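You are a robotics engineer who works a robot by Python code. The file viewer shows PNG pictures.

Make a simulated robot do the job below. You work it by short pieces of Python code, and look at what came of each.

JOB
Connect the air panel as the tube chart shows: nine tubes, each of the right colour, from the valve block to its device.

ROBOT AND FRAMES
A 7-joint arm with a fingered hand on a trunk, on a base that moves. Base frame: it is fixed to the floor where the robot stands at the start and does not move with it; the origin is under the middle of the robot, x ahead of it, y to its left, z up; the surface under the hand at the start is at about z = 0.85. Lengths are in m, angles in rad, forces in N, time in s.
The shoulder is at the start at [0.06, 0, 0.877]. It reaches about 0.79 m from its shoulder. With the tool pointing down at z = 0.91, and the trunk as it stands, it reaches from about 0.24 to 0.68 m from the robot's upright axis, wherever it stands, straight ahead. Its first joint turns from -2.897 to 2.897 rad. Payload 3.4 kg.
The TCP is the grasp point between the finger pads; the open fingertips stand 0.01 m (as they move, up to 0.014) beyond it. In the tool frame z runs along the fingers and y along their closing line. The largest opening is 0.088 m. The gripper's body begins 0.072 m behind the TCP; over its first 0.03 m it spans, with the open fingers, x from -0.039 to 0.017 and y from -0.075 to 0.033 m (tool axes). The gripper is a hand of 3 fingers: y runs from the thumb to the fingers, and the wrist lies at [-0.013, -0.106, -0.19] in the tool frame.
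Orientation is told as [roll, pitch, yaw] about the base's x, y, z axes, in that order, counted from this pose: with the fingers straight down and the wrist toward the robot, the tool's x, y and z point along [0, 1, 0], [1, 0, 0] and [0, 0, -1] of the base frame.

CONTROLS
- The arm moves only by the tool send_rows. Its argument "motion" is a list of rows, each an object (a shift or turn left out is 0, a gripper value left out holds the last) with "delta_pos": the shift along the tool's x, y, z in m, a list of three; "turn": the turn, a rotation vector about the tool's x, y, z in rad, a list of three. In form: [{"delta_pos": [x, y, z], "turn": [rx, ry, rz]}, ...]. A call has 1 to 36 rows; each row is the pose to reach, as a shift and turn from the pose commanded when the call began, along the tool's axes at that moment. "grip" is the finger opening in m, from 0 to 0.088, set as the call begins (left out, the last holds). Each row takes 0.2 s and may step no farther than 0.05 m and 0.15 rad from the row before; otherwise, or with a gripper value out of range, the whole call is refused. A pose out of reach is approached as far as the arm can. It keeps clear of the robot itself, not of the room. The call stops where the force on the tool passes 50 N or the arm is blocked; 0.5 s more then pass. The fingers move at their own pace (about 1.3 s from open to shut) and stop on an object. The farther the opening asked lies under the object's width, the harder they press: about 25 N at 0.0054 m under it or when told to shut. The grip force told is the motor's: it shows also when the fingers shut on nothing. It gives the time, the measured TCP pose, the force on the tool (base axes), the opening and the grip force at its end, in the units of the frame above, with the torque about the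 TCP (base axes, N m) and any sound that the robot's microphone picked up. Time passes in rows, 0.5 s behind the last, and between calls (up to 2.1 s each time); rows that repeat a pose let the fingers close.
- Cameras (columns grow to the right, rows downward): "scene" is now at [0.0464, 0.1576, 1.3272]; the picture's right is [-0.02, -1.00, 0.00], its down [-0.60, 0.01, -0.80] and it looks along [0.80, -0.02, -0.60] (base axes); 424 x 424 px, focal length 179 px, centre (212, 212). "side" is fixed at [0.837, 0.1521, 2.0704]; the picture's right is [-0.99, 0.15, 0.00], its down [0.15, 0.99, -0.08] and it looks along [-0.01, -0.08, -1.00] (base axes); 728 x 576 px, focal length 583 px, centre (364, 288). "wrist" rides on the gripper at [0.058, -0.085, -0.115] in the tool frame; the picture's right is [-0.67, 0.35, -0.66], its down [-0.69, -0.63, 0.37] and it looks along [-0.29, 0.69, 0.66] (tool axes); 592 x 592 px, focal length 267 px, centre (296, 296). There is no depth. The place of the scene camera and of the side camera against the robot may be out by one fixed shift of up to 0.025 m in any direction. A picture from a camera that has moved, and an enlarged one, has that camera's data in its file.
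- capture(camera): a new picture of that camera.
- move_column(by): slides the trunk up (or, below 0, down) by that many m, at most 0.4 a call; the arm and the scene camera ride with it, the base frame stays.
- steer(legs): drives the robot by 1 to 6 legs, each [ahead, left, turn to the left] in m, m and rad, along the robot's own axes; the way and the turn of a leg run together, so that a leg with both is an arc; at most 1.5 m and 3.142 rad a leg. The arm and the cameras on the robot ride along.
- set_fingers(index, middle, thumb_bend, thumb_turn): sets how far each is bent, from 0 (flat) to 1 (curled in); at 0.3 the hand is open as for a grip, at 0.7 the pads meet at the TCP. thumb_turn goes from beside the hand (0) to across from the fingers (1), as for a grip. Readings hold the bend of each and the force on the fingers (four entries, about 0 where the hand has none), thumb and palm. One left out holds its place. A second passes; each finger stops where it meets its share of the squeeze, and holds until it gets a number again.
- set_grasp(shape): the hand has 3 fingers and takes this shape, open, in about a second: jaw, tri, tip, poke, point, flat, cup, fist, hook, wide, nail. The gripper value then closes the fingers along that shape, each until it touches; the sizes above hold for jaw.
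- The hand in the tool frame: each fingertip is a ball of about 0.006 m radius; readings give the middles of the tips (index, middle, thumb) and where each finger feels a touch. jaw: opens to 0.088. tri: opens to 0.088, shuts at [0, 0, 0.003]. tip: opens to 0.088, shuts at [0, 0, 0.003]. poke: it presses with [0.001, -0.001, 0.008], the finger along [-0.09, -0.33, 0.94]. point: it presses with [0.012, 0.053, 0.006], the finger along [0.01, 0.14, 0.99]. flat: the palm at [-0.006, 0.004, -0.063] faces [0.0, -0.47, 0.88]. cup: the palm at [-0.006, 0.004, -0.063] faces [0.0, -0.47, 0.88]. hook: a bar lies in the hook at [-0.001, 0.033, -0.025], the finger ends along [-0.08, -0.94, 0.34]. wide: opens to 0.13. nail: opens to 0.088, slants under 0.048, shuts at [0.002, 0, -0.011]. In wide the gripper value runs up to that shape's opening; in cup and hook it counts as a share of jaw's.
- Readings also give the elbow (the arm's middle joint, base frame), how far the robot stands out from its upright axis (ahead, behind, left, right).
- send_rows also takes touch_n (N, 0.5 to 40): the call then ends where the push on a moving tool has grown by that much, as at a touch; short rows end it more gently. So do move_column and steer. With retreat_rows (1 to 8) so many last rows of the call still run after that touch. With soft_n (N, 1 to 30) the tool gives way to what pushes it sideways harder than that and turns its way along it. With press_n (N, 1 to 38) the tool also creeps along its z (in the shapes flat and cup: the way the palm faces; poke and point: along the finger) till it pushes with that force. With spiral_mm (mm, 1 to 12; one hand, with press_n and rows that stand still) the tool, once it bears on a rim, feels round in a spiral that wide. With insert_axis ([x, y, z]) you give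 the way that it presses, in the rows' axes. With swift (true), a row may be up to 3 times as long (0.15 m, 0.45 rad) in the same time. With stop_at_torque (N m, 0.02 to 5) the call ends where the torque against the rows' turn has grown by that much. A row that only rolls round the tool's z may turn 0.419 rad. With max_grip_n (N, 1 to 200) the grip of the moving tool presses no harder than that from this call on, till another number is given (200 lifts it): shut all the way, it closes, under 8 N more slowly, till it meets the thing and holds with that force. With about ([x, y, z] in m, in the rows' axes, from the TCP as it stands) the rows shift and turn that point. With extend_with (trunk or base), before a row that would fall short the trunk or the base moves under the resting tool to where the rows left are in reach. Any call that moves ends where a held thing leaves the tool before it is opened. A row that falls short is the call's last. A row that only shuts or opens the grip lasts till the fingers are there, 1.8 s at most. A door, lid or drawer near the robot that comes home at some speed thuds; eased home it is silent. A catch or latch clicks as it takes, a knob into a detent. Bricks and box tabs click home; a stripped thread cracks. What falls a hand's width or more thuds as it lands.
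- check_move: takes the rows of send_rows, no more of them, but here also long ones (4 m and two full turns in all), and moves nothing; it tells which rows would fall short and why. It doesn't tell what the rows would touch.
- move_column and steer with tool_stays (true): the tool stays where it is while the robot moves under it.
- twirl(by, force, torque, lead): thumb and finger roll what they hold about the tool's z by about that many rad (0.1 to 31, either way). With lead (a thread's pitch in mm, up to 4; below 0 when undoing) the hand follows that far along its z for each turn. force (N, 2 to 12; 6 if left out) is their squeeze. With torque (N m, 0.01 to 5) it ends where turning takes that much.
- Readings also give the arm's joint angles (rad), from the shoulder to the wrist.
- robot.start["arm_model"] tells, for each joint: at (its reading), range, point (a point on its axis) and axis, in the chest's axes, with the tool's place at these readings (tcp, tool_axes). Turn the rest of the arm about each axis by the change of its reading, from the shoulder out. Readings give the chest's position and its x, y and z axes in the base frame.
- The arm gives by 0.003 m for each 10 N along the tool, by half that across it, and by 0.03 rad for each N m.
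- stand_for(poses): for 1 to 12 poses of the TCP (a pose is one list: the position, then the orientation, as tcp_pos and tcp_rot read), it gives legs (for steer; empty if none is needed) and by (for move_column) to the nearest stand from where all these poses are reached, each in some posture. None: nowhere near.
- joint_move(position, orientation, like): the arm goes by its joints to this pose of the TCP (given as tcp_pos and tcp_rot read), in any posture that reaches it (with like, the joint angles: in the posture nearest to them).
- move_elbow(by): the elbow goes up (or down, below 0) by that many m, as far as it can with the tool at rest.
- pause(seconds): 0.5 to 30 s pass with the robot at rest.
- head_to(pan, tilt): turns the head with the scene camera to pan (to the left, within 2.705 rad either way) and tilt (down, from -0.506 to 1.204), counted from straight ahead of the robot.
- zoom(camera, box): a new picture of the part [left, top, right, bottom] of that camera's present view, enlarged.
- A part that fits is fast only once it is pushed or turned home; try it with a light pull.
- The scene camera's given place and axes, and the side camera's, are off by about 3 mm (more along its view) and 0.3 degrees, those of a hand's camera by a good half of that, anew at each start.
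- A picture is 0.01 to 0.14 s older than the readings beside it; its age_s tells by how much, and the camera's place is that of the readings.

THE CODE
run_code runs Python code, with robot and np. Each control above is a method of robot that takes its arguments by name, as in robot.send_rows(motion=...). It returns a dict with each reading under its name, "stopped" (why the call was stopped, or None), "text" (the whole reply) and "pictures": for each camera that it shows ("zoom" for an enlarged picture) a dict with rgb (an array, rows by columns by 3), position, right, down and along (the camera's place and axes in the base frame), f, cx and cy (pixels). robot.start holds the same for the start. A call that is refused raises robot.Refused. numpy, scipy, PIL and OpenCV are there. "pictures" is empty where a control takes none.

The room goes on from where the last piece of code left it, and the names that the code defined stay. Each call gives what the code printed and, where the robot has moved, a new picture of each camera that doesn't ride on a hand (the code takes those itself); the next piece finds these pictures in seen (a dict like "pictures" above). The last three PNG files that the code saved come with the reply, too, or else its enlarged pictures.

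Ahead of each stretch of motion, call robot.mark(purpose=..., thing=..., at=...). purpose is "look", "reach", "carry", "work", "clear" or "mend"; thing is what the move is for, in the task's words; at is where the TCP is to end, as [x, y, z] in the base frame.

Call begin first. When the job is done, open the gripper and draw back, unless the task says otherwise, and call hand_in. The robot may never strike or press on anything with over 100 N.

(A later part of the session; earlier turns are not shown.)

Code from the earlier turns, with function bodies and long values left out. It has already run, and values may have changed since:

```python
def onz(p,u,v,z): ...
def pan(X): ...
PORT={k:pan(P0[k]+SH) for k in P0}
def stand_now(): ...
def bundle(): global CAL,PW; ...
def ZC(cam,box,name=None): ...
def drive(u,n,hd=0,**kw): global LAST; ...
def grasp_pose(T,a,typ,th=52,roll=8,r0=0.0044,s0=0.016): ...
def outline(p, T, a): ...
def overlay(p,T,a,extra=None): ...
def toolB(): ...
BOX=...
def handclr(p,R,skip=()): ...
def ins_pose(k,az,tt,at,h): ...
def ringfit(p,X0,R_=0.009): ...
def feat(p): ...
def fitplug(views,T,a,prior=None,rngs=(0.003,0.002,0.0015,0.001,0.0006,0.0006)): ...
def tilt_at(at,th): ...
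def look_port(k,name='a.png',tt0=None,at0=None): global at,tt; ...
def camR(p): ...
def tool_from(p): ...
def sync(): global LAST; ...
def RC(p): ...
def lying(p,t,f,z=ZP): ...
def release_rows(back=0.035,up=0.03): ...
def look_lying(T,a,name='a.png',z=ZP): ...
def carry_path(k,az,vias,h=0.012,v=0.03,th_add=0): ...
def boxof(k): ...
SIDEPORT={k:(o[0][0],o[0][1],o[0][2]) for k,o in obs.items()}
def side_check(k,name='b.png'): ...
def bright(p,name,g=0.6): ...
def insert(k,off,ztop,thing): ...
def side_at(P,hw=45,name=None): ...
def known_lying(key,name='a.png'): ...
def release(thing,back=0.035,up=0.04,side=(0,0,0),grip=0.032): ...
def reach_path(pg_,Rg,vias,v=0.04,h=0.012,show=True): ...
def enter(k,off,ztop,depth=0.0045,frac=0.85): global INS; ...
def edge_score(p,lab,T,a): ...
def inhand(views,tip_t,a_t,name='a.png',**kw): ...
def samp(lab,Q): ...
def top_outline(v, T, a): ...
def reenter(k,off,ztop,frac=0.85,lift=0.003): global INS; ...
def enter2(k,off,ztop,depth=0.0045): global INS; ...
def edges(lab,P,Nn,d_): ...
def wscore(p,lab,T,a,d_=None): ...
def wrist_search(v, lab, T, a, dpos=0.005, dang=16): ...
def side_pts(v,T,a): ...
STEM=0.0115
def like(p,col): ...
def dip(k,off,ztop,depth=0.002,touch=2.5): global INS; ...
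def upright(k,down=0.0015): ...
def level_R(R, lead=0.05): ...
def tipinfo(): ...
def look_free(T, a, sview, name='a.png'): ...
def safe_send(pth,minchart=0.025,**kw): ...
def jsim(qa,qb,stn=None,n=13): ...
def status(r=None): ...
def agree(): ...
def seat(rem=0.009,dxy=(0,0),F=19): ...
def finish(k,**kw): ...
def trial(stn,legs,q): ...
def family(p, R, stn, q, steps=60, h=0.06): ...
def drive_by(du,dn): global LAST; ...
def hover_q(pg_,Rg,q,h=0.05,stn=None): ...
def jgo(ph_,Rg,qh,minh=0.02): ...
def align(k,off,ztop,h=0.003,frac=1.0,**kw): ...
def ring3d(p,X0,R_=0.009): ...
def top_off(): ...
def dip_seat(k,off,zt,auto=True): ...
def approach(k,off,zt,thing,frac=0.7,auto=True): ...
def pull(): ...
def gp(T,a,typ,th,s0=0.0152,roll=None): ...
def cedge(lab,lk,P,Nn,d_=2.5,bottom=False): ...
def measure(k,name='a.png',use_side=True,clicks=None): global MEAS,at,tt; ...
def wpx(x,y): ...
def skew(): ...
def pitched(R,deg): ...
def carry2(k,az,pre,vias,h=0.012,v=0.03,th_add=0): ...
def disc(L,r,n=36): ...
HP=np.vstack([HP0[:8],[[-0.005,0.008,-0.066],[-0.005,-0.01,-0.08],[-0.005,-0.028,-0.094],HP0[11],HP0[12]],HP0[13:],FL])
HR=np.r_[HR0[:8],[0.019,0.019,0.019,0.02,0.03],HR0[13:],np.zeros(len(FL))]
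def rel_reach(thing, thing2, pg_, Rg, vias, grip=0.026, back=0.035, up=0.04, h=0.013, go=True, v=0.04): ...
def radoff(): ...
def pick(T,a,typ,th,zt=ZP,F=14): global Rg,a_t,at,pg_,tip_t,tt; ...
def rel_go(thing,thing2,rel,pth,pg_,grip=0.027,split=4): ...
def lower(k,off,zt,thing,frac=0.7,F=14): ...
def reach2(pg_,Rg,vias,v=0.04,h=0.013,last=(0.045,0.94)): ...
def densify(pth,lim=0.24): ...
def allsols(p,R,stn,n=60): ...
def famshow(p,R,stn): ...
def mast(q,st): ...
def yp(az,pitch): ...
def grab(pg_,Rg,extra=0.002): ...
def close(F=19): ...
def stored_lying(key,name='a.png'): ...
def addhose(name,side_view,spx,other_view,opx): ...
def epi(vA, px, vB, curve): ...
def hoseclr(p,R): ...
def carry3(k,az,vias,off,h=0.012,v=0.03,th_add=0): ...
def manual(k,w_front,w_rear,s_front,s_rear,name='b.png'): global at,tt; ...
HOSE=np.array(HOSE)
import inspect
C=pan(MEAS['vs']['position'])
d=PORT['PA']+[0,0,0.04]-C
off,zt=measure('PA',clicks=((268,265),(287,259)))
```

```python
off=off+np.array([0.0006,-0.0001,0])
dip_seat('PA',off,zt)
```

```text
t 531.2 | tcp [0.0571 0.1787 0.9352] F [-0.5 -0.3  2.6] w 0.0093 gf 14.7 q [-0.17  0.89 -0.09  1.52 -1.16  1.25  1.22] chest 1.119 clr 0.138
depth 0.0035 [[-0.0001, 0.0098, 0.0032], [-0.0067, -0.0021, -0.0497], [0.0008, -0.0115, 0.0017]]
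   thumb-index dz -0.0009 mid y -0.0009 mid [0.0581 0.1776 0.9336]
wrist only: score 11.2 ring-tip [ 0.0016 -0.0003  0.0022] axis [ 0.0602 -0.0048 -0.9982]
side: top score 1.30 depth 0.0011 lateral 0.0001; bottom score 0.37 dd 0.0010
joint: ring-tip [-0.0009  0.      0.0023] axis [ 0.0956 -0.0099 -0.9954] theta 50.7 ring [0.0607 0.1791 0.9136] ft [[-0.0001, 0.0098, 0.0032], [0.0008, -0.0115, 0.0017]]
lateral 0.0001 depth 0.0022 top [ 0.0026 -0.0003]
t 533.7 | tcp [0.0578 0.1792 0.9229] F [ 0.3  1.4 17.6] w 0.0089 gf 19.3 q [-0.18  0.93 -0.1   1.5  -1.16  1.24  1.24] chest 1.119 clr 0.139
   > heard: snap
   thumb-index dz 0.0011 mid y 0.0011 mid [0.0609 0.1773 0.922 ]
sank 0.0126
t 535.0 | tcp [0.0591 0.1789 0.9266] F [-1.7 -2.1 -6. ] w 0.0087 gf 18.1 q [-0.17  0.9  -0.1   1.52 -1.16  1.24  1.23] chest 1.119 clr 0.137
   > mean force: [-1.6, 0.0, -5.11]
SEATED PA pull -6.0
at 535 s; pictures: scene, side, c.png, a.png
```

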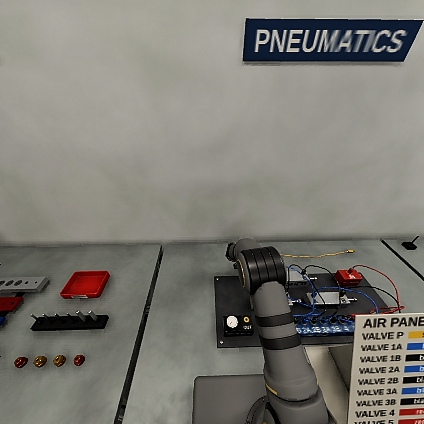

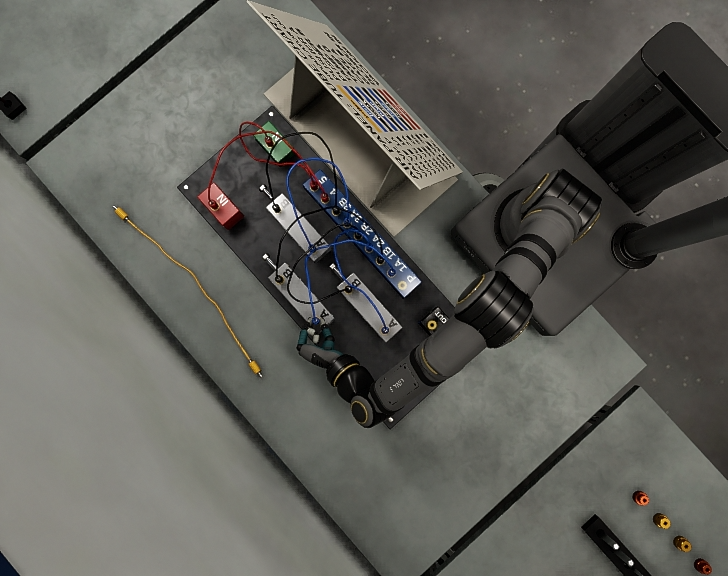

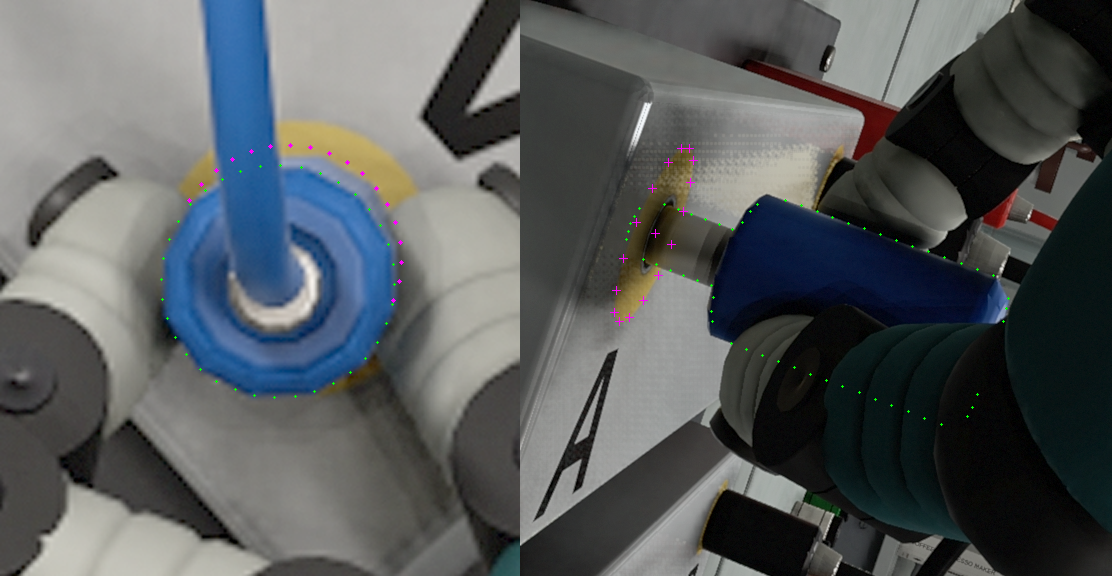

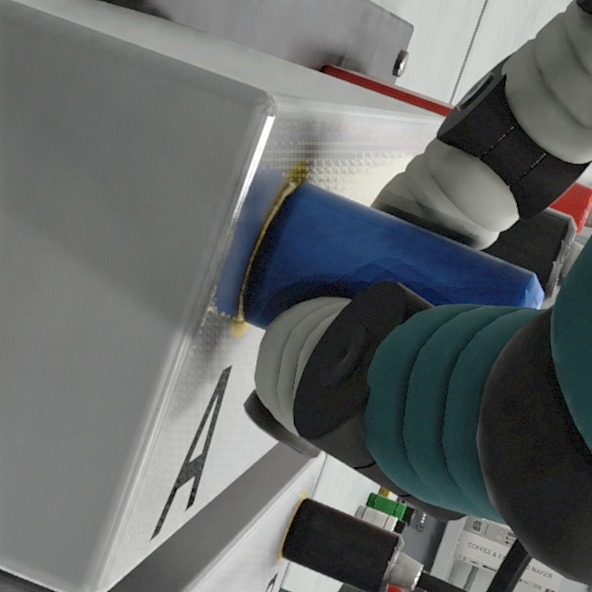

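```python
COL='yellow'
tv=ZC('side',[225,335,285,395],'a.png')
tv2=ZC('side',[95,185,155,245],'b.png')
tv3=ZC('side',[370,250,490,370],'c.png')
print(BOX); print(HP.round(3).tolist()); print(HR.round(3).tolist())
print(stand_now())
```

```text
.039, -0.074, -0.114], [-0.036, -0.076, -0.112], [-0.033, -0.079, -0.11], [-0.029, -0.081, -0.109], [-0.025, -0.082, -0.108], [-0.021, -0.083, -0.107], [-0.017, -0.084, -0.106], [-0.013, -0.084, -0.106], [-0.008, -0.084, -0.106], [-0.004, -0.083, -0.107], [0.0, -0.082, -0.108], [0.004, -0.081, -0.109], [0.007, -0.079, -0.11], [0.011, -0.076, -0.112], [0.014, -0.074, -0.114], [0.016, -0.071, -0.116], [0.018, -0.068, -0.118], [0.019, -0.065, -0.121], [0.02, -0.061, -0.123], [0.02, -0.053, -0.12], [0.02, -0.049, -0.122], [0.019, -0.046, -0.125], [0.018, -0.043, -0.127], [0.016, -0.04, -0.129], [0.014, -0.037, -0.132], [0.011, -0.034, -0.134], [0.007, -0.032, -0.135], [0.004, -0.03, -0.137], [0.0, -0.029, -0.138], [-0.004, -0.027, -0.139], [-0.008, -0.027, -0.139], [-0.013, -0.027, -0.139], [-0.017, -0.027, -0.139], [-0.021, -0.027, -0.139], [-0.025, -0.029, -0.138], [-0.029, -0.03, -0.137], [-0.033, -0.032, -0.135], [-0.036, -0.034, -0.134], [-0.039, -0.037, -0.132], [-0.041, -0.04, -0.129], [-0.043, -0.043, -0.127], [-0.044, -0.046, -0.125], [-0.045, -0.049, -0.122], [-0.046, -0.053, -0.12], [-0.045, -0.056, -0.117], [-0.044, -0.06, -0.114], [-0.043, -0.063, -0.112], [-0.041, -0.066, -0.11], [-0.039, -0.069, -0.107], [-0.036, -0.072, -0.105], [-0.033, -0.074, -0.104], [-0.029, -0.076, -0.102], [-0.025, -0.077, -0.101], [-0.021, -0.078, -0.1], [-0.017, -0.079, -0.1], [-0.013, -0.079, -0.1], [-0.008, -0.079, -0.1], [-0.004, -0.078, -0.1], [0.0, -0.077, -0.101], [0.004, -0.076, -0.102], [0.007, -0.074, -0.104], [0.011, -0.072, -0.105],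 [0.014, -0.069, -0.107], [0.016, -0.066, -0.11], [0.018, -0.063, -0.112], [0.019, -0.06, -0.114], [0.02, -0.056, -0.117], [0.02, -0.048, -0.113], [0.02, -0.045, -0.116], [0.019, -0.041, -0.118], [0.018, -0.038, -0.121], [0.016, -0.035, -0.123], [0.014, -0.032, -0.125], [0.011, -0.029, -0.127], [0.007, -0.027, -0.129], [0.004, -0.025, -0.13], [0.0, -0.024, -0.131], [-0.004, -0.023, -0.132], [-0.008, -0.022, -0.133], [-0.013, -0.022, -0.133], [-0.017, -0.022, -0.133], [-0.021, -0.023, -0.132], [-0.025, -0.024, -0.131], [-0.029, -0.025, -0.13], [-0.033, -0.027, -0.129], [-0.036, -0.029, -0.127], [-0.039, -0.032, -0.125], [-0.041, -0.035, -0.123], [-0.043, -0.038, -0.121], [-0.044, -0.041, -0.118], [-0.045, -0.045, -0.116], [-0.046, -0.048, -0.113], [-0.045, -0.052, -0.111], [-0.044, -0.055, -0.108], [-0.043, -0.058, -0.106], [-0.041, -0.061, -0.103], [-0.039, -0.064, -0.101], [-0.036, -0.067, -0.099], [-0.033, -0.069, -0.097], [-0.029, -0.071, -0.096], [-0.025, -0.072, -0.095], [-0.021, -0.074, -0.094], [-0.017, -0.074, -0.093], [-0.013, -0.074, -0.093], [-0.008, -0.074, -0.093], [-0.004, -0.074, -0.094], [0.0, -0.072, -0.095], [0.004, -0.071, -0.096], [0.007, -0.069, -0.097], [0.011, -0.067, -0.099], [0.014, -0.064, -0.101], [0.016, -0.061, -0.103], [0.018, -0.058, -0.106], [0.019, -0.055, -0.108], [0.02, -0.052, -0.111], [0.017, -0.046, -0.11], [0.017, -0.043, -0.112], [0.016, -0.039, -0.115], [0.015, -0.037, -0.117], [0.013, -0.034, -0.119], [0.011, -0.031, -0.121], [0.009, -0.029, -0.123], [0.006, -0.027, -0.124], [0.002, -0.025, -0.126], [-0.001, -0.024, -0.127], [-0.005, -0.023, -0.127], [-0.009, -0.022, -0.128], [-0.013, -0.022, -0.128], [-0.017, -0.022, -0.128], [-0.02, -0.023, -0.127], [-0.024, -0.024, -0.127], [-0.028, -0.025, -0.126], [-0.031, -0.027, -0.124], [-0.034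, -0.029, -0.123], [-0.036, -0.031, -0.121], [-0.039, -0.034, -0.119], [-0.04, -0.037, -0.117], [-0.042, -0.039, -0.115], [-0.042, -0.043, -0.112], [-0.043, -0.046, -0.11], [-0.042, -0.049, -0.108], [-0.042, -0.052, -0.105], [-0.04, -0.055, -0.103], [-0.039, -0.058, -0.101], [-0.036, -0.06, -0.099], [-0.034, -0.063, -0.097], [-0.031, -0.065, -0.096], [-0.028, -0.066, -0.094], [-0.024, -0.068, -0.093], [-0.02, -0.069, -0.093], [-0.017, -0.069, -0.092], [-0.013, -0.07, -0.092], [-0.009, -0.069, -0.092], [-0.005, -0.069, -0.093], [-0.001, -0.068, -0.093], [0.002, -0.066, -0.094], [0.006, -0.065, -0.096], [0.009, -0.063, -0.097], [0.011, -0.06, -0.099], [0.013, -0.058, -0.101], [0.015, -0.055, -0.103], [0.016, -0.052, -0.105], [0.017, -0.049, -0.108], [0.009, -0.043, -0.106], [0.009, -0.038, -0.109], [0.006, -0.034, -0.113], [0.003, -0.03, -0.115], [-0.002, -0.027, -0.117], [-0.007, -0.026, -0.119], [-0.013, -0.025, -0.119], [-0.018, -0.026, -0.119], [-0.024, -0.027, -0.117], [-0.028, -0.03, -0.115], [-0.032, -0.034, -0.113], [-0.034, -0.038, -0.109], [-0.035, -0.043, -0.106], [-0.034, -0.047, -0.103], [-0.032, -0.051, -0.099], [-0.028, -0.055, -0.097], [-0.024, -0.058, -0.094], [-0.018, -0.06, -0.093], [-0.013, -0.06, -0.093], [-0.007, -0.06, -0.093], [-0.002, -0.058, -0.094], [0.003, -0.055, -0.097], [0.006, -0.051, -0.099], [0.009, -0.047, -0.103], [0.009, -0.037, -0.098], [0.009, -0.032, -0.101], [0.006, -0.028, -0.105], [0.003, -0.024, -0.107], [-0.002, -0.021, -0.109], [-0.007, -0.02, -0.111], [-0.013, -0.019, -0.111], [-0.018, -0.02, -0.111], [-0.024, -0.021, -0.109], [-0.028, -0.024, -0.107], [-0.032, -0.028, -0.105], [-0.034, -0.032, -0.101], [-0.035, -0.037, -0.098], [-0.034, -0.041, -0.095], [-0.032, -0.045, -0.091], [-0.028, -0.049, -0.089], [-0.024, -0.052, -0.087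], [-0.018, -0.054, -0.085], [-0.013, -0.054, -0.085], [-0.007, -0.054, -0.085], [-0.002, -0.052, -0.087], [0.003, -0.049, -0.089], [0.006, -0.045, -0.091], [0.009, -0.041, -0.095]]
[0.009, 0.012, 0.017, 0.008, 0.009, 0.009, 0.009, 0.008, 0.019, 0.019, 0.019, 0.02, 0.03, 0.045, 0.019, 0.01, 0.008, 0.0, 0.0, 0.0, 0.0, 0.0, 0.0, 0.0, 0.0, 0.0, 0.0, 0.0, 0.0, 0.0, 0.0, 0.0, 0.0, 0.0, 0.0, 0.0, 0.0, 0.0, 0.0, 0.0, 0.0, 0.0, 0.0, 0.0, 0.0, 0.0, 0.0, 0.0, 0.0, 0.0, 0.0, 0.0, 0.0, 0.0, 0.0, 0.0, 0.0, 0.0, 0.0, 0.0, 0.0, 0.0, 0.0, 0.0, 0.0, 0.0, 0.0, 0.0, 0.0, 0.0, 0.0, 0.0, 0.0, 0.0, 0.0, 0.0, 0.0, 0.0, 0.0, 0.0, 0.0, 0.0, 0.0, 0.0, 0.0, 0.0, 0.0, 0.0, 0.0, 0.0, 0.0, 0.0, 0.0, 0.0, 0.0, 0.0, 0.0, 0.0, 0.0, 0.0, 0.0, 0.0, 0.0, 0.0, 0.0, 0.0, 0.0, 0.0, 0.0, 0.0, 0.0, 0.0, 0.0, 0.0, 0.0, 0.0, 0.0, 0.0, 0.0, 0.0, 0.0, 0.0, 0.0, 0.0, 0.0, 0.0, 0.0, 0.0, 0.0, 0.0, 0.0, 0.0, 0.0, 0.0, 0.0, 0.0, 0.0, 0.0, 0.0, 0.0, 0.0, 0.0, 0.0, 0.0, 0.0, 0.0, 0.0, 0.0, 0.0, 0.0, 0.0, 0.0, 0.0, 0.0, 0.0, 0.0, 0.0, 0.0, 0.0, 0.0, 0.0, 0.0, 0.0, 0.0, 0.0, 0.0, 0.0, 0.0, 0.0, 0.0, 0.0, 0.0, 0.0, 0.0, 0.0, 0.0, 0.0, 0.0, 0.0, 0.0, 0.0, 0.0, 0.0, 0.0, 0.0, 0.0, 0.0, 0.0, 0.0, 0.0, 0.0, 0.0, 0.0, 0.0, 0.0, 0.0, 0.0, 0.0, 0.0, 0.0, 0.0, 0.0, 0.0, 0.0, 0.0, 0.0, 0.0, 0.0, 0.0, 0.0, 0.0, 0.0, 0.0, 0.0, 0.0, 0.0, 0.0, 0.0, 0.0, 0.0, 0.0, 0.0, 0.0, 0.0, 0.0, 0.0, 0.0, 0.0, 0.0, 0.0, 0.0, 0.0, 0.0, 0.0, 0.0, 0.0, 0.0, 0.0, 0.0, 0.0, 0.0, 0.0, 0.0, 0.0, 0.0, 0.0, 0.0, 0.0, 0.0, 0.0, 0.0, 0.0, 0.0, 0.0, 0.0, 0.0, 0.0, 0.0, 0.0, 0.0, 0.0, 0.0, 0.0, 0.0, 0.0, 0.0, 0.0, 0.0, 0.0, 0.0, 0.0, 0.0, 0.0, 0.0, 0.0, 0.0, 0.0, 0.0, 0.0, 0.0, 0.0, 0.0, 0.0, 0.0, 0.0, 0.0, 0.0, 0.0, 0.0, 0.0, 0.0, 0.0, 0.0, 0.0, 0.0, 0.0, 0.0, 0.0, 0.0, 0.0, 0.0, 0.0, 0.0, 0.0, 0.0, 0.0, 0.0, 0.0, 0.0, 0.0, 0.0, 0.0, 0.0, 0.0, 0.0, 0.0, 0.0, 0.0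, 0.0, 0.0, 0.0, 0.0, 0.0, 0.0, 0.0, 0.0, 0.0, 0.0, 0.0, 0.0, 0.0, 0.0, 0.0, 0.0, 0.0, 0.0, 0.0, 0.0, 0.0, 0.0, 0.0, 0.0, 0.0, 0.0, 0.0, 0.0, 0.0, 0.0, 0.0, 0.0, 0.0, 0.0, 0.0, 0.0, 0.0, 0.0, 0.0, 0.0, 0.0, 0.0, 0.0, 0.0, 0.0, 0.0, 0.0, 0.0, 0.0, 0.0, 0.0, 0.0, 0.0, 0.0, 0.0, 0.0, 0.0, 0.0, 0.0, 0.0, 0.0, 0.0, 0.0, 0.0, 0.0, 0.0, 0.0, 0.0, 0.0, 0.0, 0.0, 0.0, 0.0, 0.0, 0.0, 0.0, 0.0, 0.0, 0.0, 0.0, 0.0, 0.0, 0.0, 0.0, 0.0, 0.0, 0.0, 0.0, 0.0, 0.0, 0.0, 0.0, 0.0, 0.0, 0.0, 0.0, 0.0, 0.0, 0.0, 0.0, 0.0, 0.0, 0.0, 0.0, 0.0, 0.0, 0.0, 0.0, 0.0, 0.0, 0.0, 0.0, 0.0, 0.0, 0.0, 0.0, 0.0, 0.0, 0.0, 0.0, 0.0, 0.0, 0.0, 0.0, 0.0, 0.0, 0.0, 0.0, 0.0, 0.0, 0.0, 0.0, 0.0, 0.0, 0.0, 0.0, 0.0, 0.0, 0.0, 0.0, 0.0, 0.0, 0.0, 0.0, 0.0, 0.0, 0.0, 0.0, 0.0, 0.0, 0.0, 0.0, 0.0, 0.0, 0.0, 0.0, 0.0, 0.0, 0.0, 0.0, 0.0, 0.0, 0.0, 0.0, 0.0, 0.0, 0.0, 0.0, 0.0, 0.0, 0.0, 0.0, 0.0, 0.0, 0.0, 0.0, 0.0, 0.0, 0.0]
(np.float64(-0.08470294204628093), np.float64(-0.3185196439668639), np.float64(-0.00747448718062238), np.float64(0.24309999999999998))
at 535 s; pictures: a.png, b.png, c.png
```

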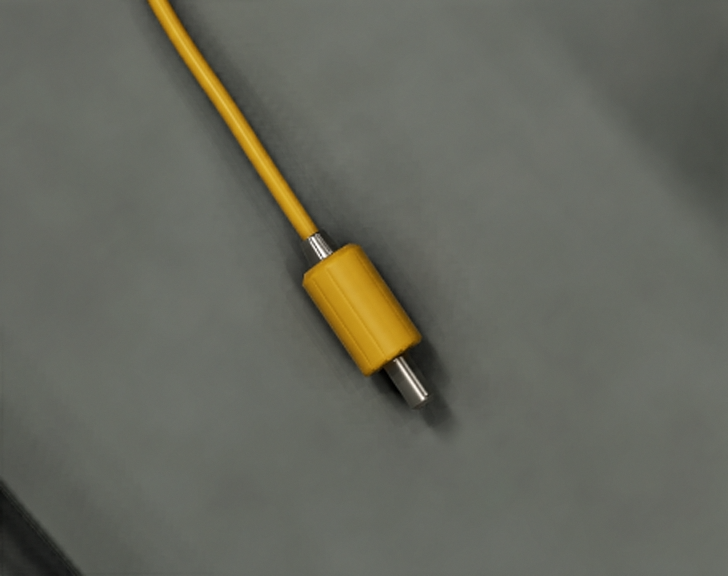

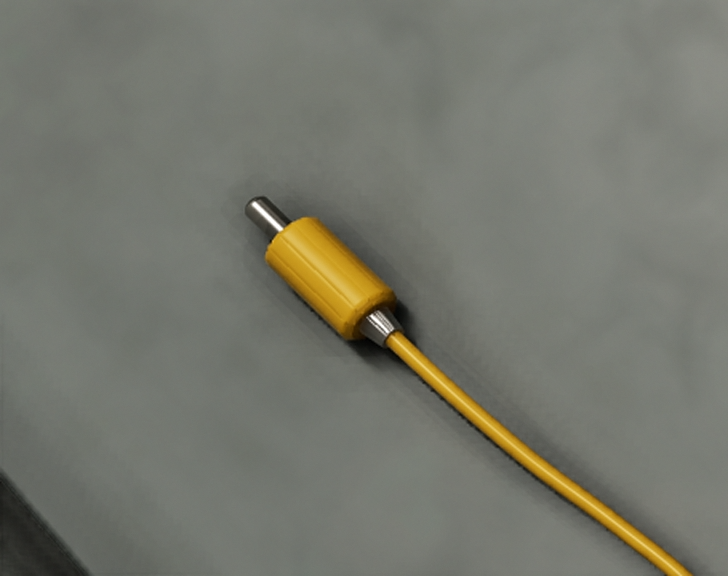

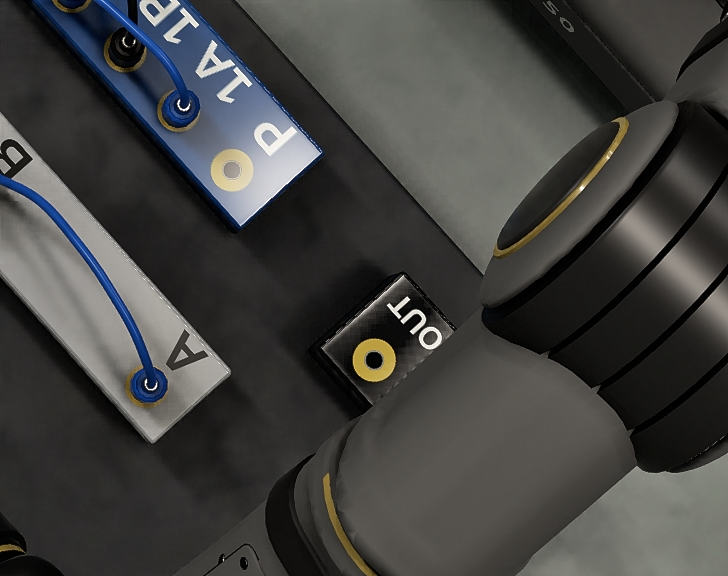

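```python
TL,aL=lying(tv,(421,405),(312,236))
TR,aR=lying(tv2,(252,201),(396,338))
print(BOX);print(HP[:17].round(3).tolist(),len(HP))
print({k:v.round(4).tolist() for k,v in PORT.items()})
print(SIDEPORT.keys())
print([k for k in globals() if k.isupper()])
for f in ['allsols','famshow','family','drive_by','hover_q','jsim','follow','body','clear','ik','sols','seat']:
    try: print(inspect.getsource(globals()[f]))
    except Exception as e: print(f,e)
```

```text
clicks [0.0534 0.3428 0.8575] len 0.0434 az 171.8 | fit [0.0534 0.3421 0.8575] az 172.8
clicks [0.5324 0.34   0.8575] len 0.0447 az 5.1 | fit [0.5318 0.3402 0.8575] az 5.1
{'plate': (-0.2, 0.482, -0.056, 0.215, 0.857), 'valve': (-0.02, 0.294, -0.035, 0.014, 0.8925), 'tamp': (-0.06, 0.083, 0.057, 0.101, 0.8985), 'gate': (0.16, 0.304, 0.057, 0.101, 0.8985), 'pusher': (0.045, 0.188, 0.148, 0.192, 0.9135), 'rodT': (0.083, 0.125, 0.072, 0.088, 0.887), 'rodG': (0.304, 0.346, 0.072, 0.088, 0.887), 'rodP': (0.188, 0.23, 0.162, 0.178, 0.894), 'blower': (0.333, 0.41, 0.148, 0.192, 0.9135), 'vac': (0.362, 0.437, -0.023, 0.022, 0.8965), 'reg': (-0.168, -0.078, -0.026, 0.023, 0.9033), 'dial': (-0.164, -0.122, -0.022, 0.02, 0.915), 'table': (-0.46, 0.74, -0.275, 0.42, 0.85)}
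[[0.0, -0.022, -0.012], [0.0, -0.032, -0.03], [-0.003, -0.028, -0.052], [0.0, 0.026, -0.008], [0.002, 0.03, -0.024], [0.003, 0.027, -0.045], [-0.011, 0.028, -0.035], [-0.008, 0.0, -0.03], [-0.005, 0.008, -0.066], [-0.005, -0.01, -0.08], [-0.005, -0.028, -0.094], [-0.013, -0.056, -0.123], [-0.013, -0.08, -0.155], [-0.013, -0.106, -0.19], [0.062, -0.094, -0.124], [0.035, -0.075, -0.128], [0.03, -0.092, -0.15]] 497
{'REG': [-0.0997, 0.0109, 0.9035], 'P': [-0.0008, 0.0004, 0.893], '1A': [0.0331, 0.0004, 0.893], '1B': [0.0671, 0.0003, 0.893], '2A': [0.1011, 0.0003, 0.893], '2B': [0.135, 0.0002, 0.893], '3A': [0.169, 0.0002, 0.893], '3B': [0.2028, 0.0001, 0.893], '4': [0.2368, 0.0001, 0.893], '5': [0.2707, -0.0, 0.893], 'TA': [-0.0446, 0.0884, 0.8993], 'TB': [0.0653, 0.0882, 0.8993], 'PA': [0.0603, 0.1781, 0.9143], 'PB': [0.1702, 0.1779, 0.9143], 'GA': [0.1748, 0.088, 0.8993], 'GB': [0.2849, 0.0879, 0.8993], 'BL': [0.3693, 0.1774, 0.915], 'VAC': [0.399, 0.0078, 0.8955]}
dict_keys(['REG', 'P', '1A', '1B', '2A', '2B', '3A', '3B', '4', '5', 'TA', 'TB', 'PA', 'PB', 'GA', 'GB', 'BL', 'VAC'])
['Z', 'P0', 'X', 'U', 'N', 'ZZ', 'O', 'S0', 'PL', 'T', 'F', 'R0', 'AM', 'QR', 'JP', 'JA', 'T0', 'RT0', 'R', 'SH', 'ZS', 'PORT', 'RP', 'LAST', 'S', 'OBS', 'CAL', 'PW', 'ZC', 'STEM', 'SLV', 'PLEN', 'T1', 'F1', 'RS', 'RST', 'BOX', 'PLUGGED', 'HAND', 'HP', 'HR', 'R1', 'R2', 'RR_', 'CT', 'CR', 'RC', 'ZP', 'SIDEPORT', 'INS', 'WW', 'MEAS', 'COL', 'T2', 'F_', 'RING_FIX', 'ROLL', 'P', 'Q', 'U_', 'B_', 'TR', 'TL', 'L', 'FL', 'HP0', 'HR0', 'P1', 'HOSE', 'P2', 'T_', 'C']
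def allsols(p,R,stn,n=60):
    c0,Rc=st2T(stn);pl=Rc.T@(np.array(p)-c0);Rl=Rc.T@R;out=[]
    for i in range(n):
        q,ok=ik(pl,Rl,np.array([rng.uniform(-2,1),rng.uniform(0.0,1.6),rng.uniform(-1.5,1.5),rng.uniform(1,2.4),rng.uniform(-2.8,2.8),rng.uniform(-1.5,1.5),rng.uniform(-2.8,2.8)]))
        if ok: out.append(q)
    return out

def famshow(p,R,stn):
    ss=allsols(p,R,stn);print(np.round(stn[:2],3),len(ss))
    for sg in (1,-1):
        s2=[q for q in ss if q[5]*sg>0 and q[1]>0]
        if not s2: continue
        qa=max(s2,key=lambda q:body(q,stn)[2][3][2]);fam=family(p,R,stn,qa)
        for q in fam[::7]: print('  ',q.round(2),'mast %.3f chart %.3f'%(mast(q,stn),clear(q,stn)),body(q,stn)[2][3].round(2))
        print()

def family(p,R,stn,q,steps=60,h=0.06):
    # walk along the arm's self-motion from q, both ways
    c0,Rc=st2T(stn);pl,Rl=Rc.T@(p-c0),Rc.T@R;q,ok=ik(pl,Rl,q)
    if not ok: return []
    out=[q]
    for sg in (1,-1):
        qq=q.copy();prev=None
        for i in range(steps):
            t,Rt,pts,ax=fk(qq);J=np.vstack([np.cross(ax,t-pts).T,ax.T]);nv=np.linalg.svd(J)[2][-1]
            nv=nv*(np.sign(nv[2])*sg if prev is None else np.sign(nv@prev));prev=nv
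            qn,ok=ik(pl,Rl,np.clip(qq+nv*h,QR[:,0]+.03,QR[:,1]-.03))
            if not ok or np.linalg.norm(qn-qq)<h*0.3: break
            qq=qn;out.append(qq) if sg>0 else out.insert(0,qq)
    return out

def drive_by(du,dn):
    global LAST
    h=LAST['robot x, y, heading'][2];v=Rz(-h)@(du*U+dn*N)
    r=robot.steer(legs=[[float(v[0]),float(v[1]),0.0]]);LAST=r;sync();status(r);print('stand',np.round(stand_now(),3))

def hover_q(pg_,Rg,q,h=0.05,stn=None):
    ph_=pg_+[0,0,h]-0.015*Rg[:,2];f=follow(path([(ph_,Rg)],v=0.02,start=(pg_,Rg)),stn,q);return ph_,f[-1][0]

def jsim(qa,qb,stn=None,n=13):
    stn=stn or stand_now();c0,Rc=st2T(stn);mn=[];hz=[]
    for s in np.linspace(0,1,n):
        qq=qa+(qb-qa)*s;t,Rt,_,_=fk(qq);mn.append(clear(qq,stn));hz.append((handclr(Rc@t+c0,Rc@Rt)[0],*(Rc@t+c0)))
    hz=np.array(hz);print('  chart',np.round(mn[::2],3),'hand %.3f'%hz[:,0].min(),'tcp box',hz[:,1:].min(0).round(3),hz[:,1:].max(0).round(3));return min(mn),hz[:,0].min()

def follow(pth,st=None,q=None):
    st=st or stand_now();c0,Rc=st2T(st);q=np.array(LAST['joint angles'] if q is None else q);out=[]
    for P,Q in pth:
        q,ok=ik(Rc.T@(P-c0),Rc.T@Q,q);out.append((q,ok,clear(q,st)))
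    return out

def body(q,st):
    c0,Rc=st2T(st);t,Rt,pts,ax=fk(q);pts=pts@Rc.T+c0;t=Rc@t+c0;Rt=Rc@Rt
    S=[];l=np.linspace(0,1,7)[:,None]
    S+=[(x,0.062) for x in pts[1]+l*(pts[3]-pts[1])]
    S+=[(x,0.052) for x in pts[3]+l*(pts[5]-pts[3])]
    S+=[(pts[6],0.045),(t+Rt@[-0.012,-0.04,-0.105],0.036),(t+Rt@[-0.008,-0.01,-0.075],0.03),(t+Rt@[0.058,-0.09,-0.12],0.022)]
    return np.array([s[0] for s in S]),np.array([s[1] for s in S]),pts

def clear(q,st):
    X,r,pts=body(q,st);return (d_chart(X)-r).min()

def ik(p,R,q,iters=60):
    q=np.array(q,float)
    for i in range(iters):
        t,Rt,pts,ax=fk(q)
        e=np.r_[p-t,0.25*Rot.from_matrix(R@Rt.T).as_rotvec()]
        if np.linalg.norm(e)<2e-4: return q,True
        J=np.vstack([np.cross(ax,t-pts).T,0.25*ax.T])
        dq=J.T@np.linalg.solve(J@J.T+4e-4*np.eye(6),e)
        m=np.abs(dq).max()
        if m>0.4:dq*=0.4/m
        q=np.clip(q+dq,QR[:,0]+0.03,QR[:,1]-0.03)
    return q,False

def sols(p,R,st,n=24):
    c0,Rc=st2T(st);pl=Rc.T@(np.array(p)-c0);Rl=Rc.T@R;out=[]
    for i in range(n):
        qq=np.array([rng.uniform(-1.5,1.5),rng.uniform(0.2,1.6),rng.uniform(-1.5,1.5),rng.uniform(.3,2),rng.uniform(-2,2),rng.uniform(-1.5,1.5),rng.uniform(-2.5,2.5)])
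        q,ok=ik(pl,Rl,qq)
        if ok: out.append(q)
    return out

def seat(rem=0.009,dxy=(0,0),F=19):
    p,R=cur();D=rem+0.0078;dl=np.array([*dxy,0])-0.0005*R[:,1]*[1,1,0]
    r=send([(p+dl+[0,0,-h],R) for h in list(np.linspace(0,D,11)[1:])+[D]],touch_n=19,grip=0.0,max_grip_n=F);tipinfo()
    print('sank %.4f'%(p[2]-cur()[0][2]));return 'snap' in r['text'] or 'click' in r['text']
at 535 s; pictures: none, as the robot has not moved
```

```python
vs1=ZC('scene',[205,295,275,365],'a.png')
vs2=ZC('side',[255,195,415,355],'b.png')
r=robot.capture(camera='wrist');vw_=r['pictures']['wrist'];bright(vw_,'c.png',0.6)
print(HOSE.round(3))
```

```text
[[-0.026  0.082  0.964]
 [-0.002  0.078  0.971]
 [ 0.032  0.078  0.968]
 [ 0.066  0.089  0.942]
 [ 0.1    0.095  0.916]
 [ 0.133  0.078  0.912]
 [ 0.068  0.111  0.973]
 [ 0.075  0.137  1.005]
 [ 0.097  0.163  0.957]
 [ 0.116  0.173  0.984]
 [ 0.143  0.166  0.971]]
at 535 s; pictures: a.png, b.png, c.png
```

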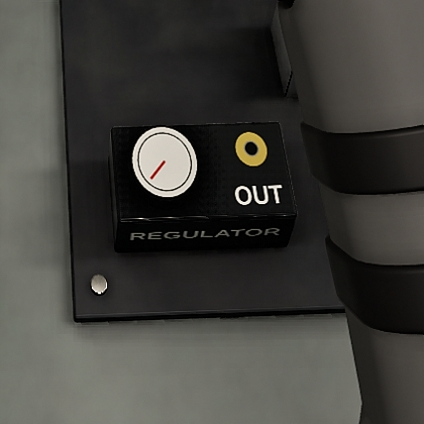

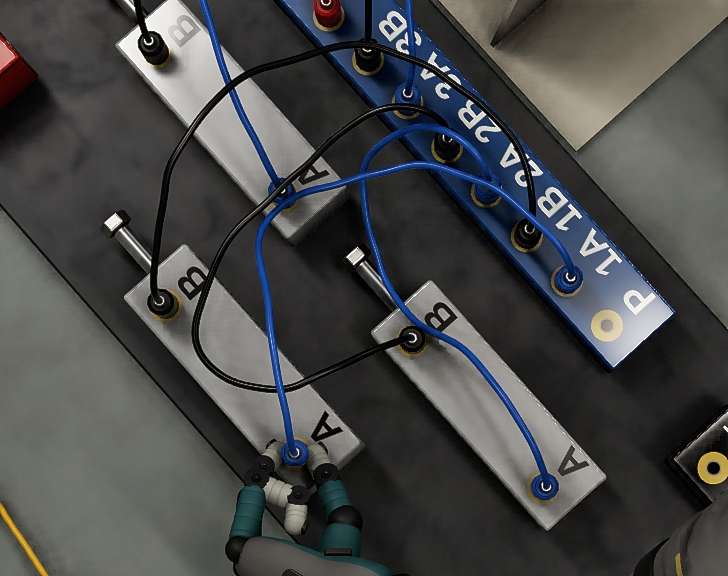

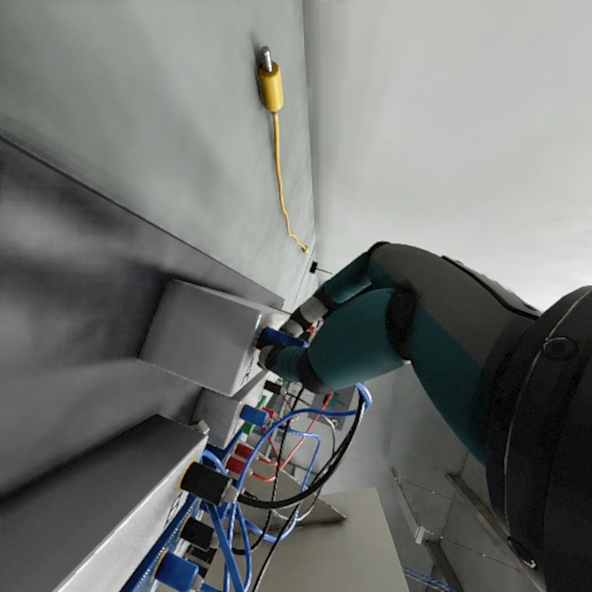

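```python
print(pan(onz(vs1,251,149,0.9035)),PORT['REG'])
dlt=PORT['REG']-pan(onz(vs1,251,149,0.9035))
for z in (0.9035,0.915):
    pts_=np.array([pan(onz(vs1,*x,z))+dlt for x in [(132,158),(197,166),(160,127),(170,197)]]);print(z,pts_.round(4).tolist())
print([ (pan(onz(vs1,*x,0.9035))+dlt).round(4).tolist() for x in [(112,126),(284,122),(297,214),(117,220)]])
DC=np.array([-0.144,0.001]);DR=0.0195
HOSE=np.vstack([HOSE,[[-0.0446,0.0884,0.94],[-0.042,0.087,0.955],[0.0331,0,0.935],[0.036,0,0.955],[0.05,0,0.975],[0.06,0.178,0.955],[0.065,0.175,0.975],[0.085,0.16,0.995],[0.170,0.178,0.955],[0.176,0.172,0.975],[0.195,0.155,0.995]]])
def clr2(p,R,skip=()):
    X=p+HP@R.T
    dd=np.linalg.norm(np.stack([np.maximum(0,np.linalg.norm(X[:,:2]-DC,axis=1)-DR),np.maximum(0,X[:,2]-0.915)],1),axis=1)-HR
    return (round(float(dd.min()),4),'dial',int(dd.argmin())),handclr(p,R,skip=('dial',)+tuple(skip)),hoseclr(p,R)
for k in ('P','REG'):
  for th in (48,54,60,66):
    t=np.radians(th);at_=np.array([np.sin(t),0,np.cos(t)]);rt=np.array([-np.cos(t),0,np.sin(t)]);tt_=(0.014+STEM)*at_+0.002*rt
    print(k,th)
    for az in ((-70,-60,-50,-40,-25,-10) if k=='P' else (-70,-55,-40,-25,-10,10,30)):
        p1,R1=ins_pose(k,az,tt_,at_,-0.0135);print('    ',az,clr2(p1,R1))
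```

```text
[-0.099   0.0093  0.9035] [-0.0997  0.0109  0.9035]
0.9035 [[-0.1685, 0.0083, 0.9035], [-0.132, 0.0029, 0.9035], [-0.1506, 0.0244, 0.9035], [-0.1494, -0.0123, 0.9035]]
0.915 [[-0.1696, 0.0036, 0.915], [-0.1337, -0.0016, 0.915], [-0.1519, 0.0195, 0.915], [-0.1507, -0.0166, 0.915]]
[[-0.1785, 0.0259, 0.9035], [-0.0776, 0.0249, 0.9035], [-0.0806, -0.0229, 0.9035], [-0.1798, -0.0227, 0.9035]]
P 48
     -70 ((0.0613, 'dial', 14), (0.0021, 'plug1A', 3), (0.012, 9, 0))
     -60 ((0.0384, 'dial', 14), (0.0067, 'plug1A', 3), (0.019, 9, 0))
     -50 ((0.0186, 'dial', 14), (0.0112, 'plug1A', 3), (0.022, 8, 0))
     -40 ((0.0086, 'dial', 14), (0.0118, 'valve', 0), (0.027, 8, 0))
     -25 ((0.0118, 'dial', 14), (0.0115, 'valve', 0), (0.038, 8, 0))
     -10 ((0.0381, 'dial', 14), (0.0115, 'valve', 0), (0.044, 3, 13))
P 54
     -70 ((0.0605, 'dial', 14), (0.0026, 'plug1A', 3), (0.008, 9, 0))
     -60 ((0.036, 'dial', 14), (0.0072, 'plug1A', 3), (0.016, 9, 0))
     -50 ((0.0129, 'dial', 14), (0.0112, 'valve', 0), (0.02, 8, 0))
     -40 ((-0.0032, 'dial', 14), (0.0054, 'reg', 14), (0.026, 8, 0))
     -25 ((0.0011, 'dial', 14), (0.0054, 'reg', 14), (0.038, 8, 0))
     -10 ((0.0328, 'dial', 14), (0.0106, 'valve', 0), (0.045, 3, 13))
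P 60
     -70 ((0.0609, 'dial', 14), (0.003, 'plug1A', 3), (0.005, 10, 12))
     -60 ((0.036, 'dial', 14), (0.0077, 'plug1A', 3), (0.014, 9, 12))
     -50 ((0.0118, 'dial', 14), (0.0075, 'reg', 14), (0.02, 8, 0))
     -40 ((-0.0081, 'dial', 14), (-0.009, 'reg', 14), (0.027, 8, 11))
     -25 ((-0.003, 'dial', 14), (-0.009, 'reg', 14), (0.038, 8, 11))
     -10 ((0.0301, 'dial', 15), (0.0095, 'valve', 0), (0.046, 3, 13))
P 66
     -70 ((0.0606, 'dial', 391), (-0.0008, 'plugTA', 9), (0.003, 10, 11))
     -60 ((0.0361, 'dial', 14), (0.0053, 'plugTA', 9), (0.011, 9, 11))
     -50 ((0.0119, 'dial', 14), (0.0056, 'reg', 14), (0.019, 8, 11))
     -40 ((-0.008, 'dial', 14), (-0.0181, 'reg', 14), (0.024, 8, 11))
     -25 ((-0.0029, 'dial', 14), (-0.019, 'reg', 14), (0.037, 8, 11))
     -10 ((0.0225, 'dial', 355), (0.0084, 'valve', 0), (0.046, 3, 13))
REG 48
     -70 ((0.0005, 'dial', 0), (0.0101, 'reg', 3), (0.045, 5, 11))
     -55 ((-0.0003, 'dial', 0), (0.0112, 'reg', 0), (0.053, 4, 11))
     -40 ((-0.0001, 'dial', 0), (0.0112, 'reg', 0), (0.058, 4, 11))
     -25 ((0.0016, 'dial', 0), (0.0112, 'reg', 0), (0.066, 4, 11))
     -10 ((0.0056, 'dial', 0), (0.0112, 'reg', 0), (0.072, 3, 11))
     10 ((0.013, 'dial', 0), (0.0112, 'reg', 0), (0.08, 3, 11))
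     30 ((0.008, 'dial', 4), (0.0107, 'reg', 3), (0.089, 3, 11))
REG 54
     -70 ((-0.0003, 'dial', 0), (0.0096, 'reg', 3), (0.044, 5, 11))
     -55 ((-0.0013, 'dial', 0), (0.0103, 'reg', 0), (0.053, 4, 11))
     -40 ((-0.0012, 'dial', 0), (0.0103, 'reg', 0), (0.059, 4, 11))
     -25 ((0.0003, 'dial', 0), (0.0103, 'reg', 0), (0.067, 3, 11))
     -10 ((0.0044, 'dial', 0), (0.0103, 'reg', 0), (0.072, 3, 11))
     10 ((0.012, 'dial', 0), (0.0103, 'reg', 0), (0.081, 3, 11))
     30 ((0.0056, 'dial', 4), (0.01, 'reg', 3), (0.09, 3, 11))
REG 60
     -70 ((-0.0011, 'dial', 0), (0.009, 'reg', 3), (0.044, 5, 11))
     -55 ((-0.0024, 'dial', 0), (0.0092, 'reg', 0), (0.053, 4, 11))
     -40 ((-0.0024, 'dial', 0), (0.0092, 'reg', 0), (0.06, 4, 11))
     -25 ((-0.0009, 'dial', 0), (0.0092, 'reg', 0), (0.067, 3, 11))
     -10 ((0.0033, 'dial', 0), (0.0092, 'reg', 0), (0.072, 3, 11))
     10 ((0.0097, 'dial', 1), (0.0092, 'reg', 0), (0.081, 3, 11))
     30 ((0.0032, 'dial', 4), (0.0092, 'reg', 0), (0.091, 3, 11))
REG 66
     -70 ((-0.0019, 'dial', 0), (0.0081, 'reg', 0), (0.044, 5, 11))
     -55 ((-0.0035, 'dial', 0), (0.0081, 'reg', 0), (0.053, 6, 11))
     -40 ((-0.0035, 'dial', 0), (0.0081, 'reg', 0), (0.06, 4, 11))
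     -25 ((-0.0021, 'dial', 0), (0.0081, 'reg', 0), (0.068, 3, 11))
     -10 ((0.0007, 'dial', 1), (0.0081, 'reg', 0), (0.073, 3, 11))
     10 ((0.0073, 'dial', 1), (0.0081, 'reg', 0), (0.082, 3, 11))
     30 ((0.0008, 'dial', 4), (0.0081, 'reg', 0), (0.091, 3, 11))
at 535 s; pictures: none, as the robot has not moved
```

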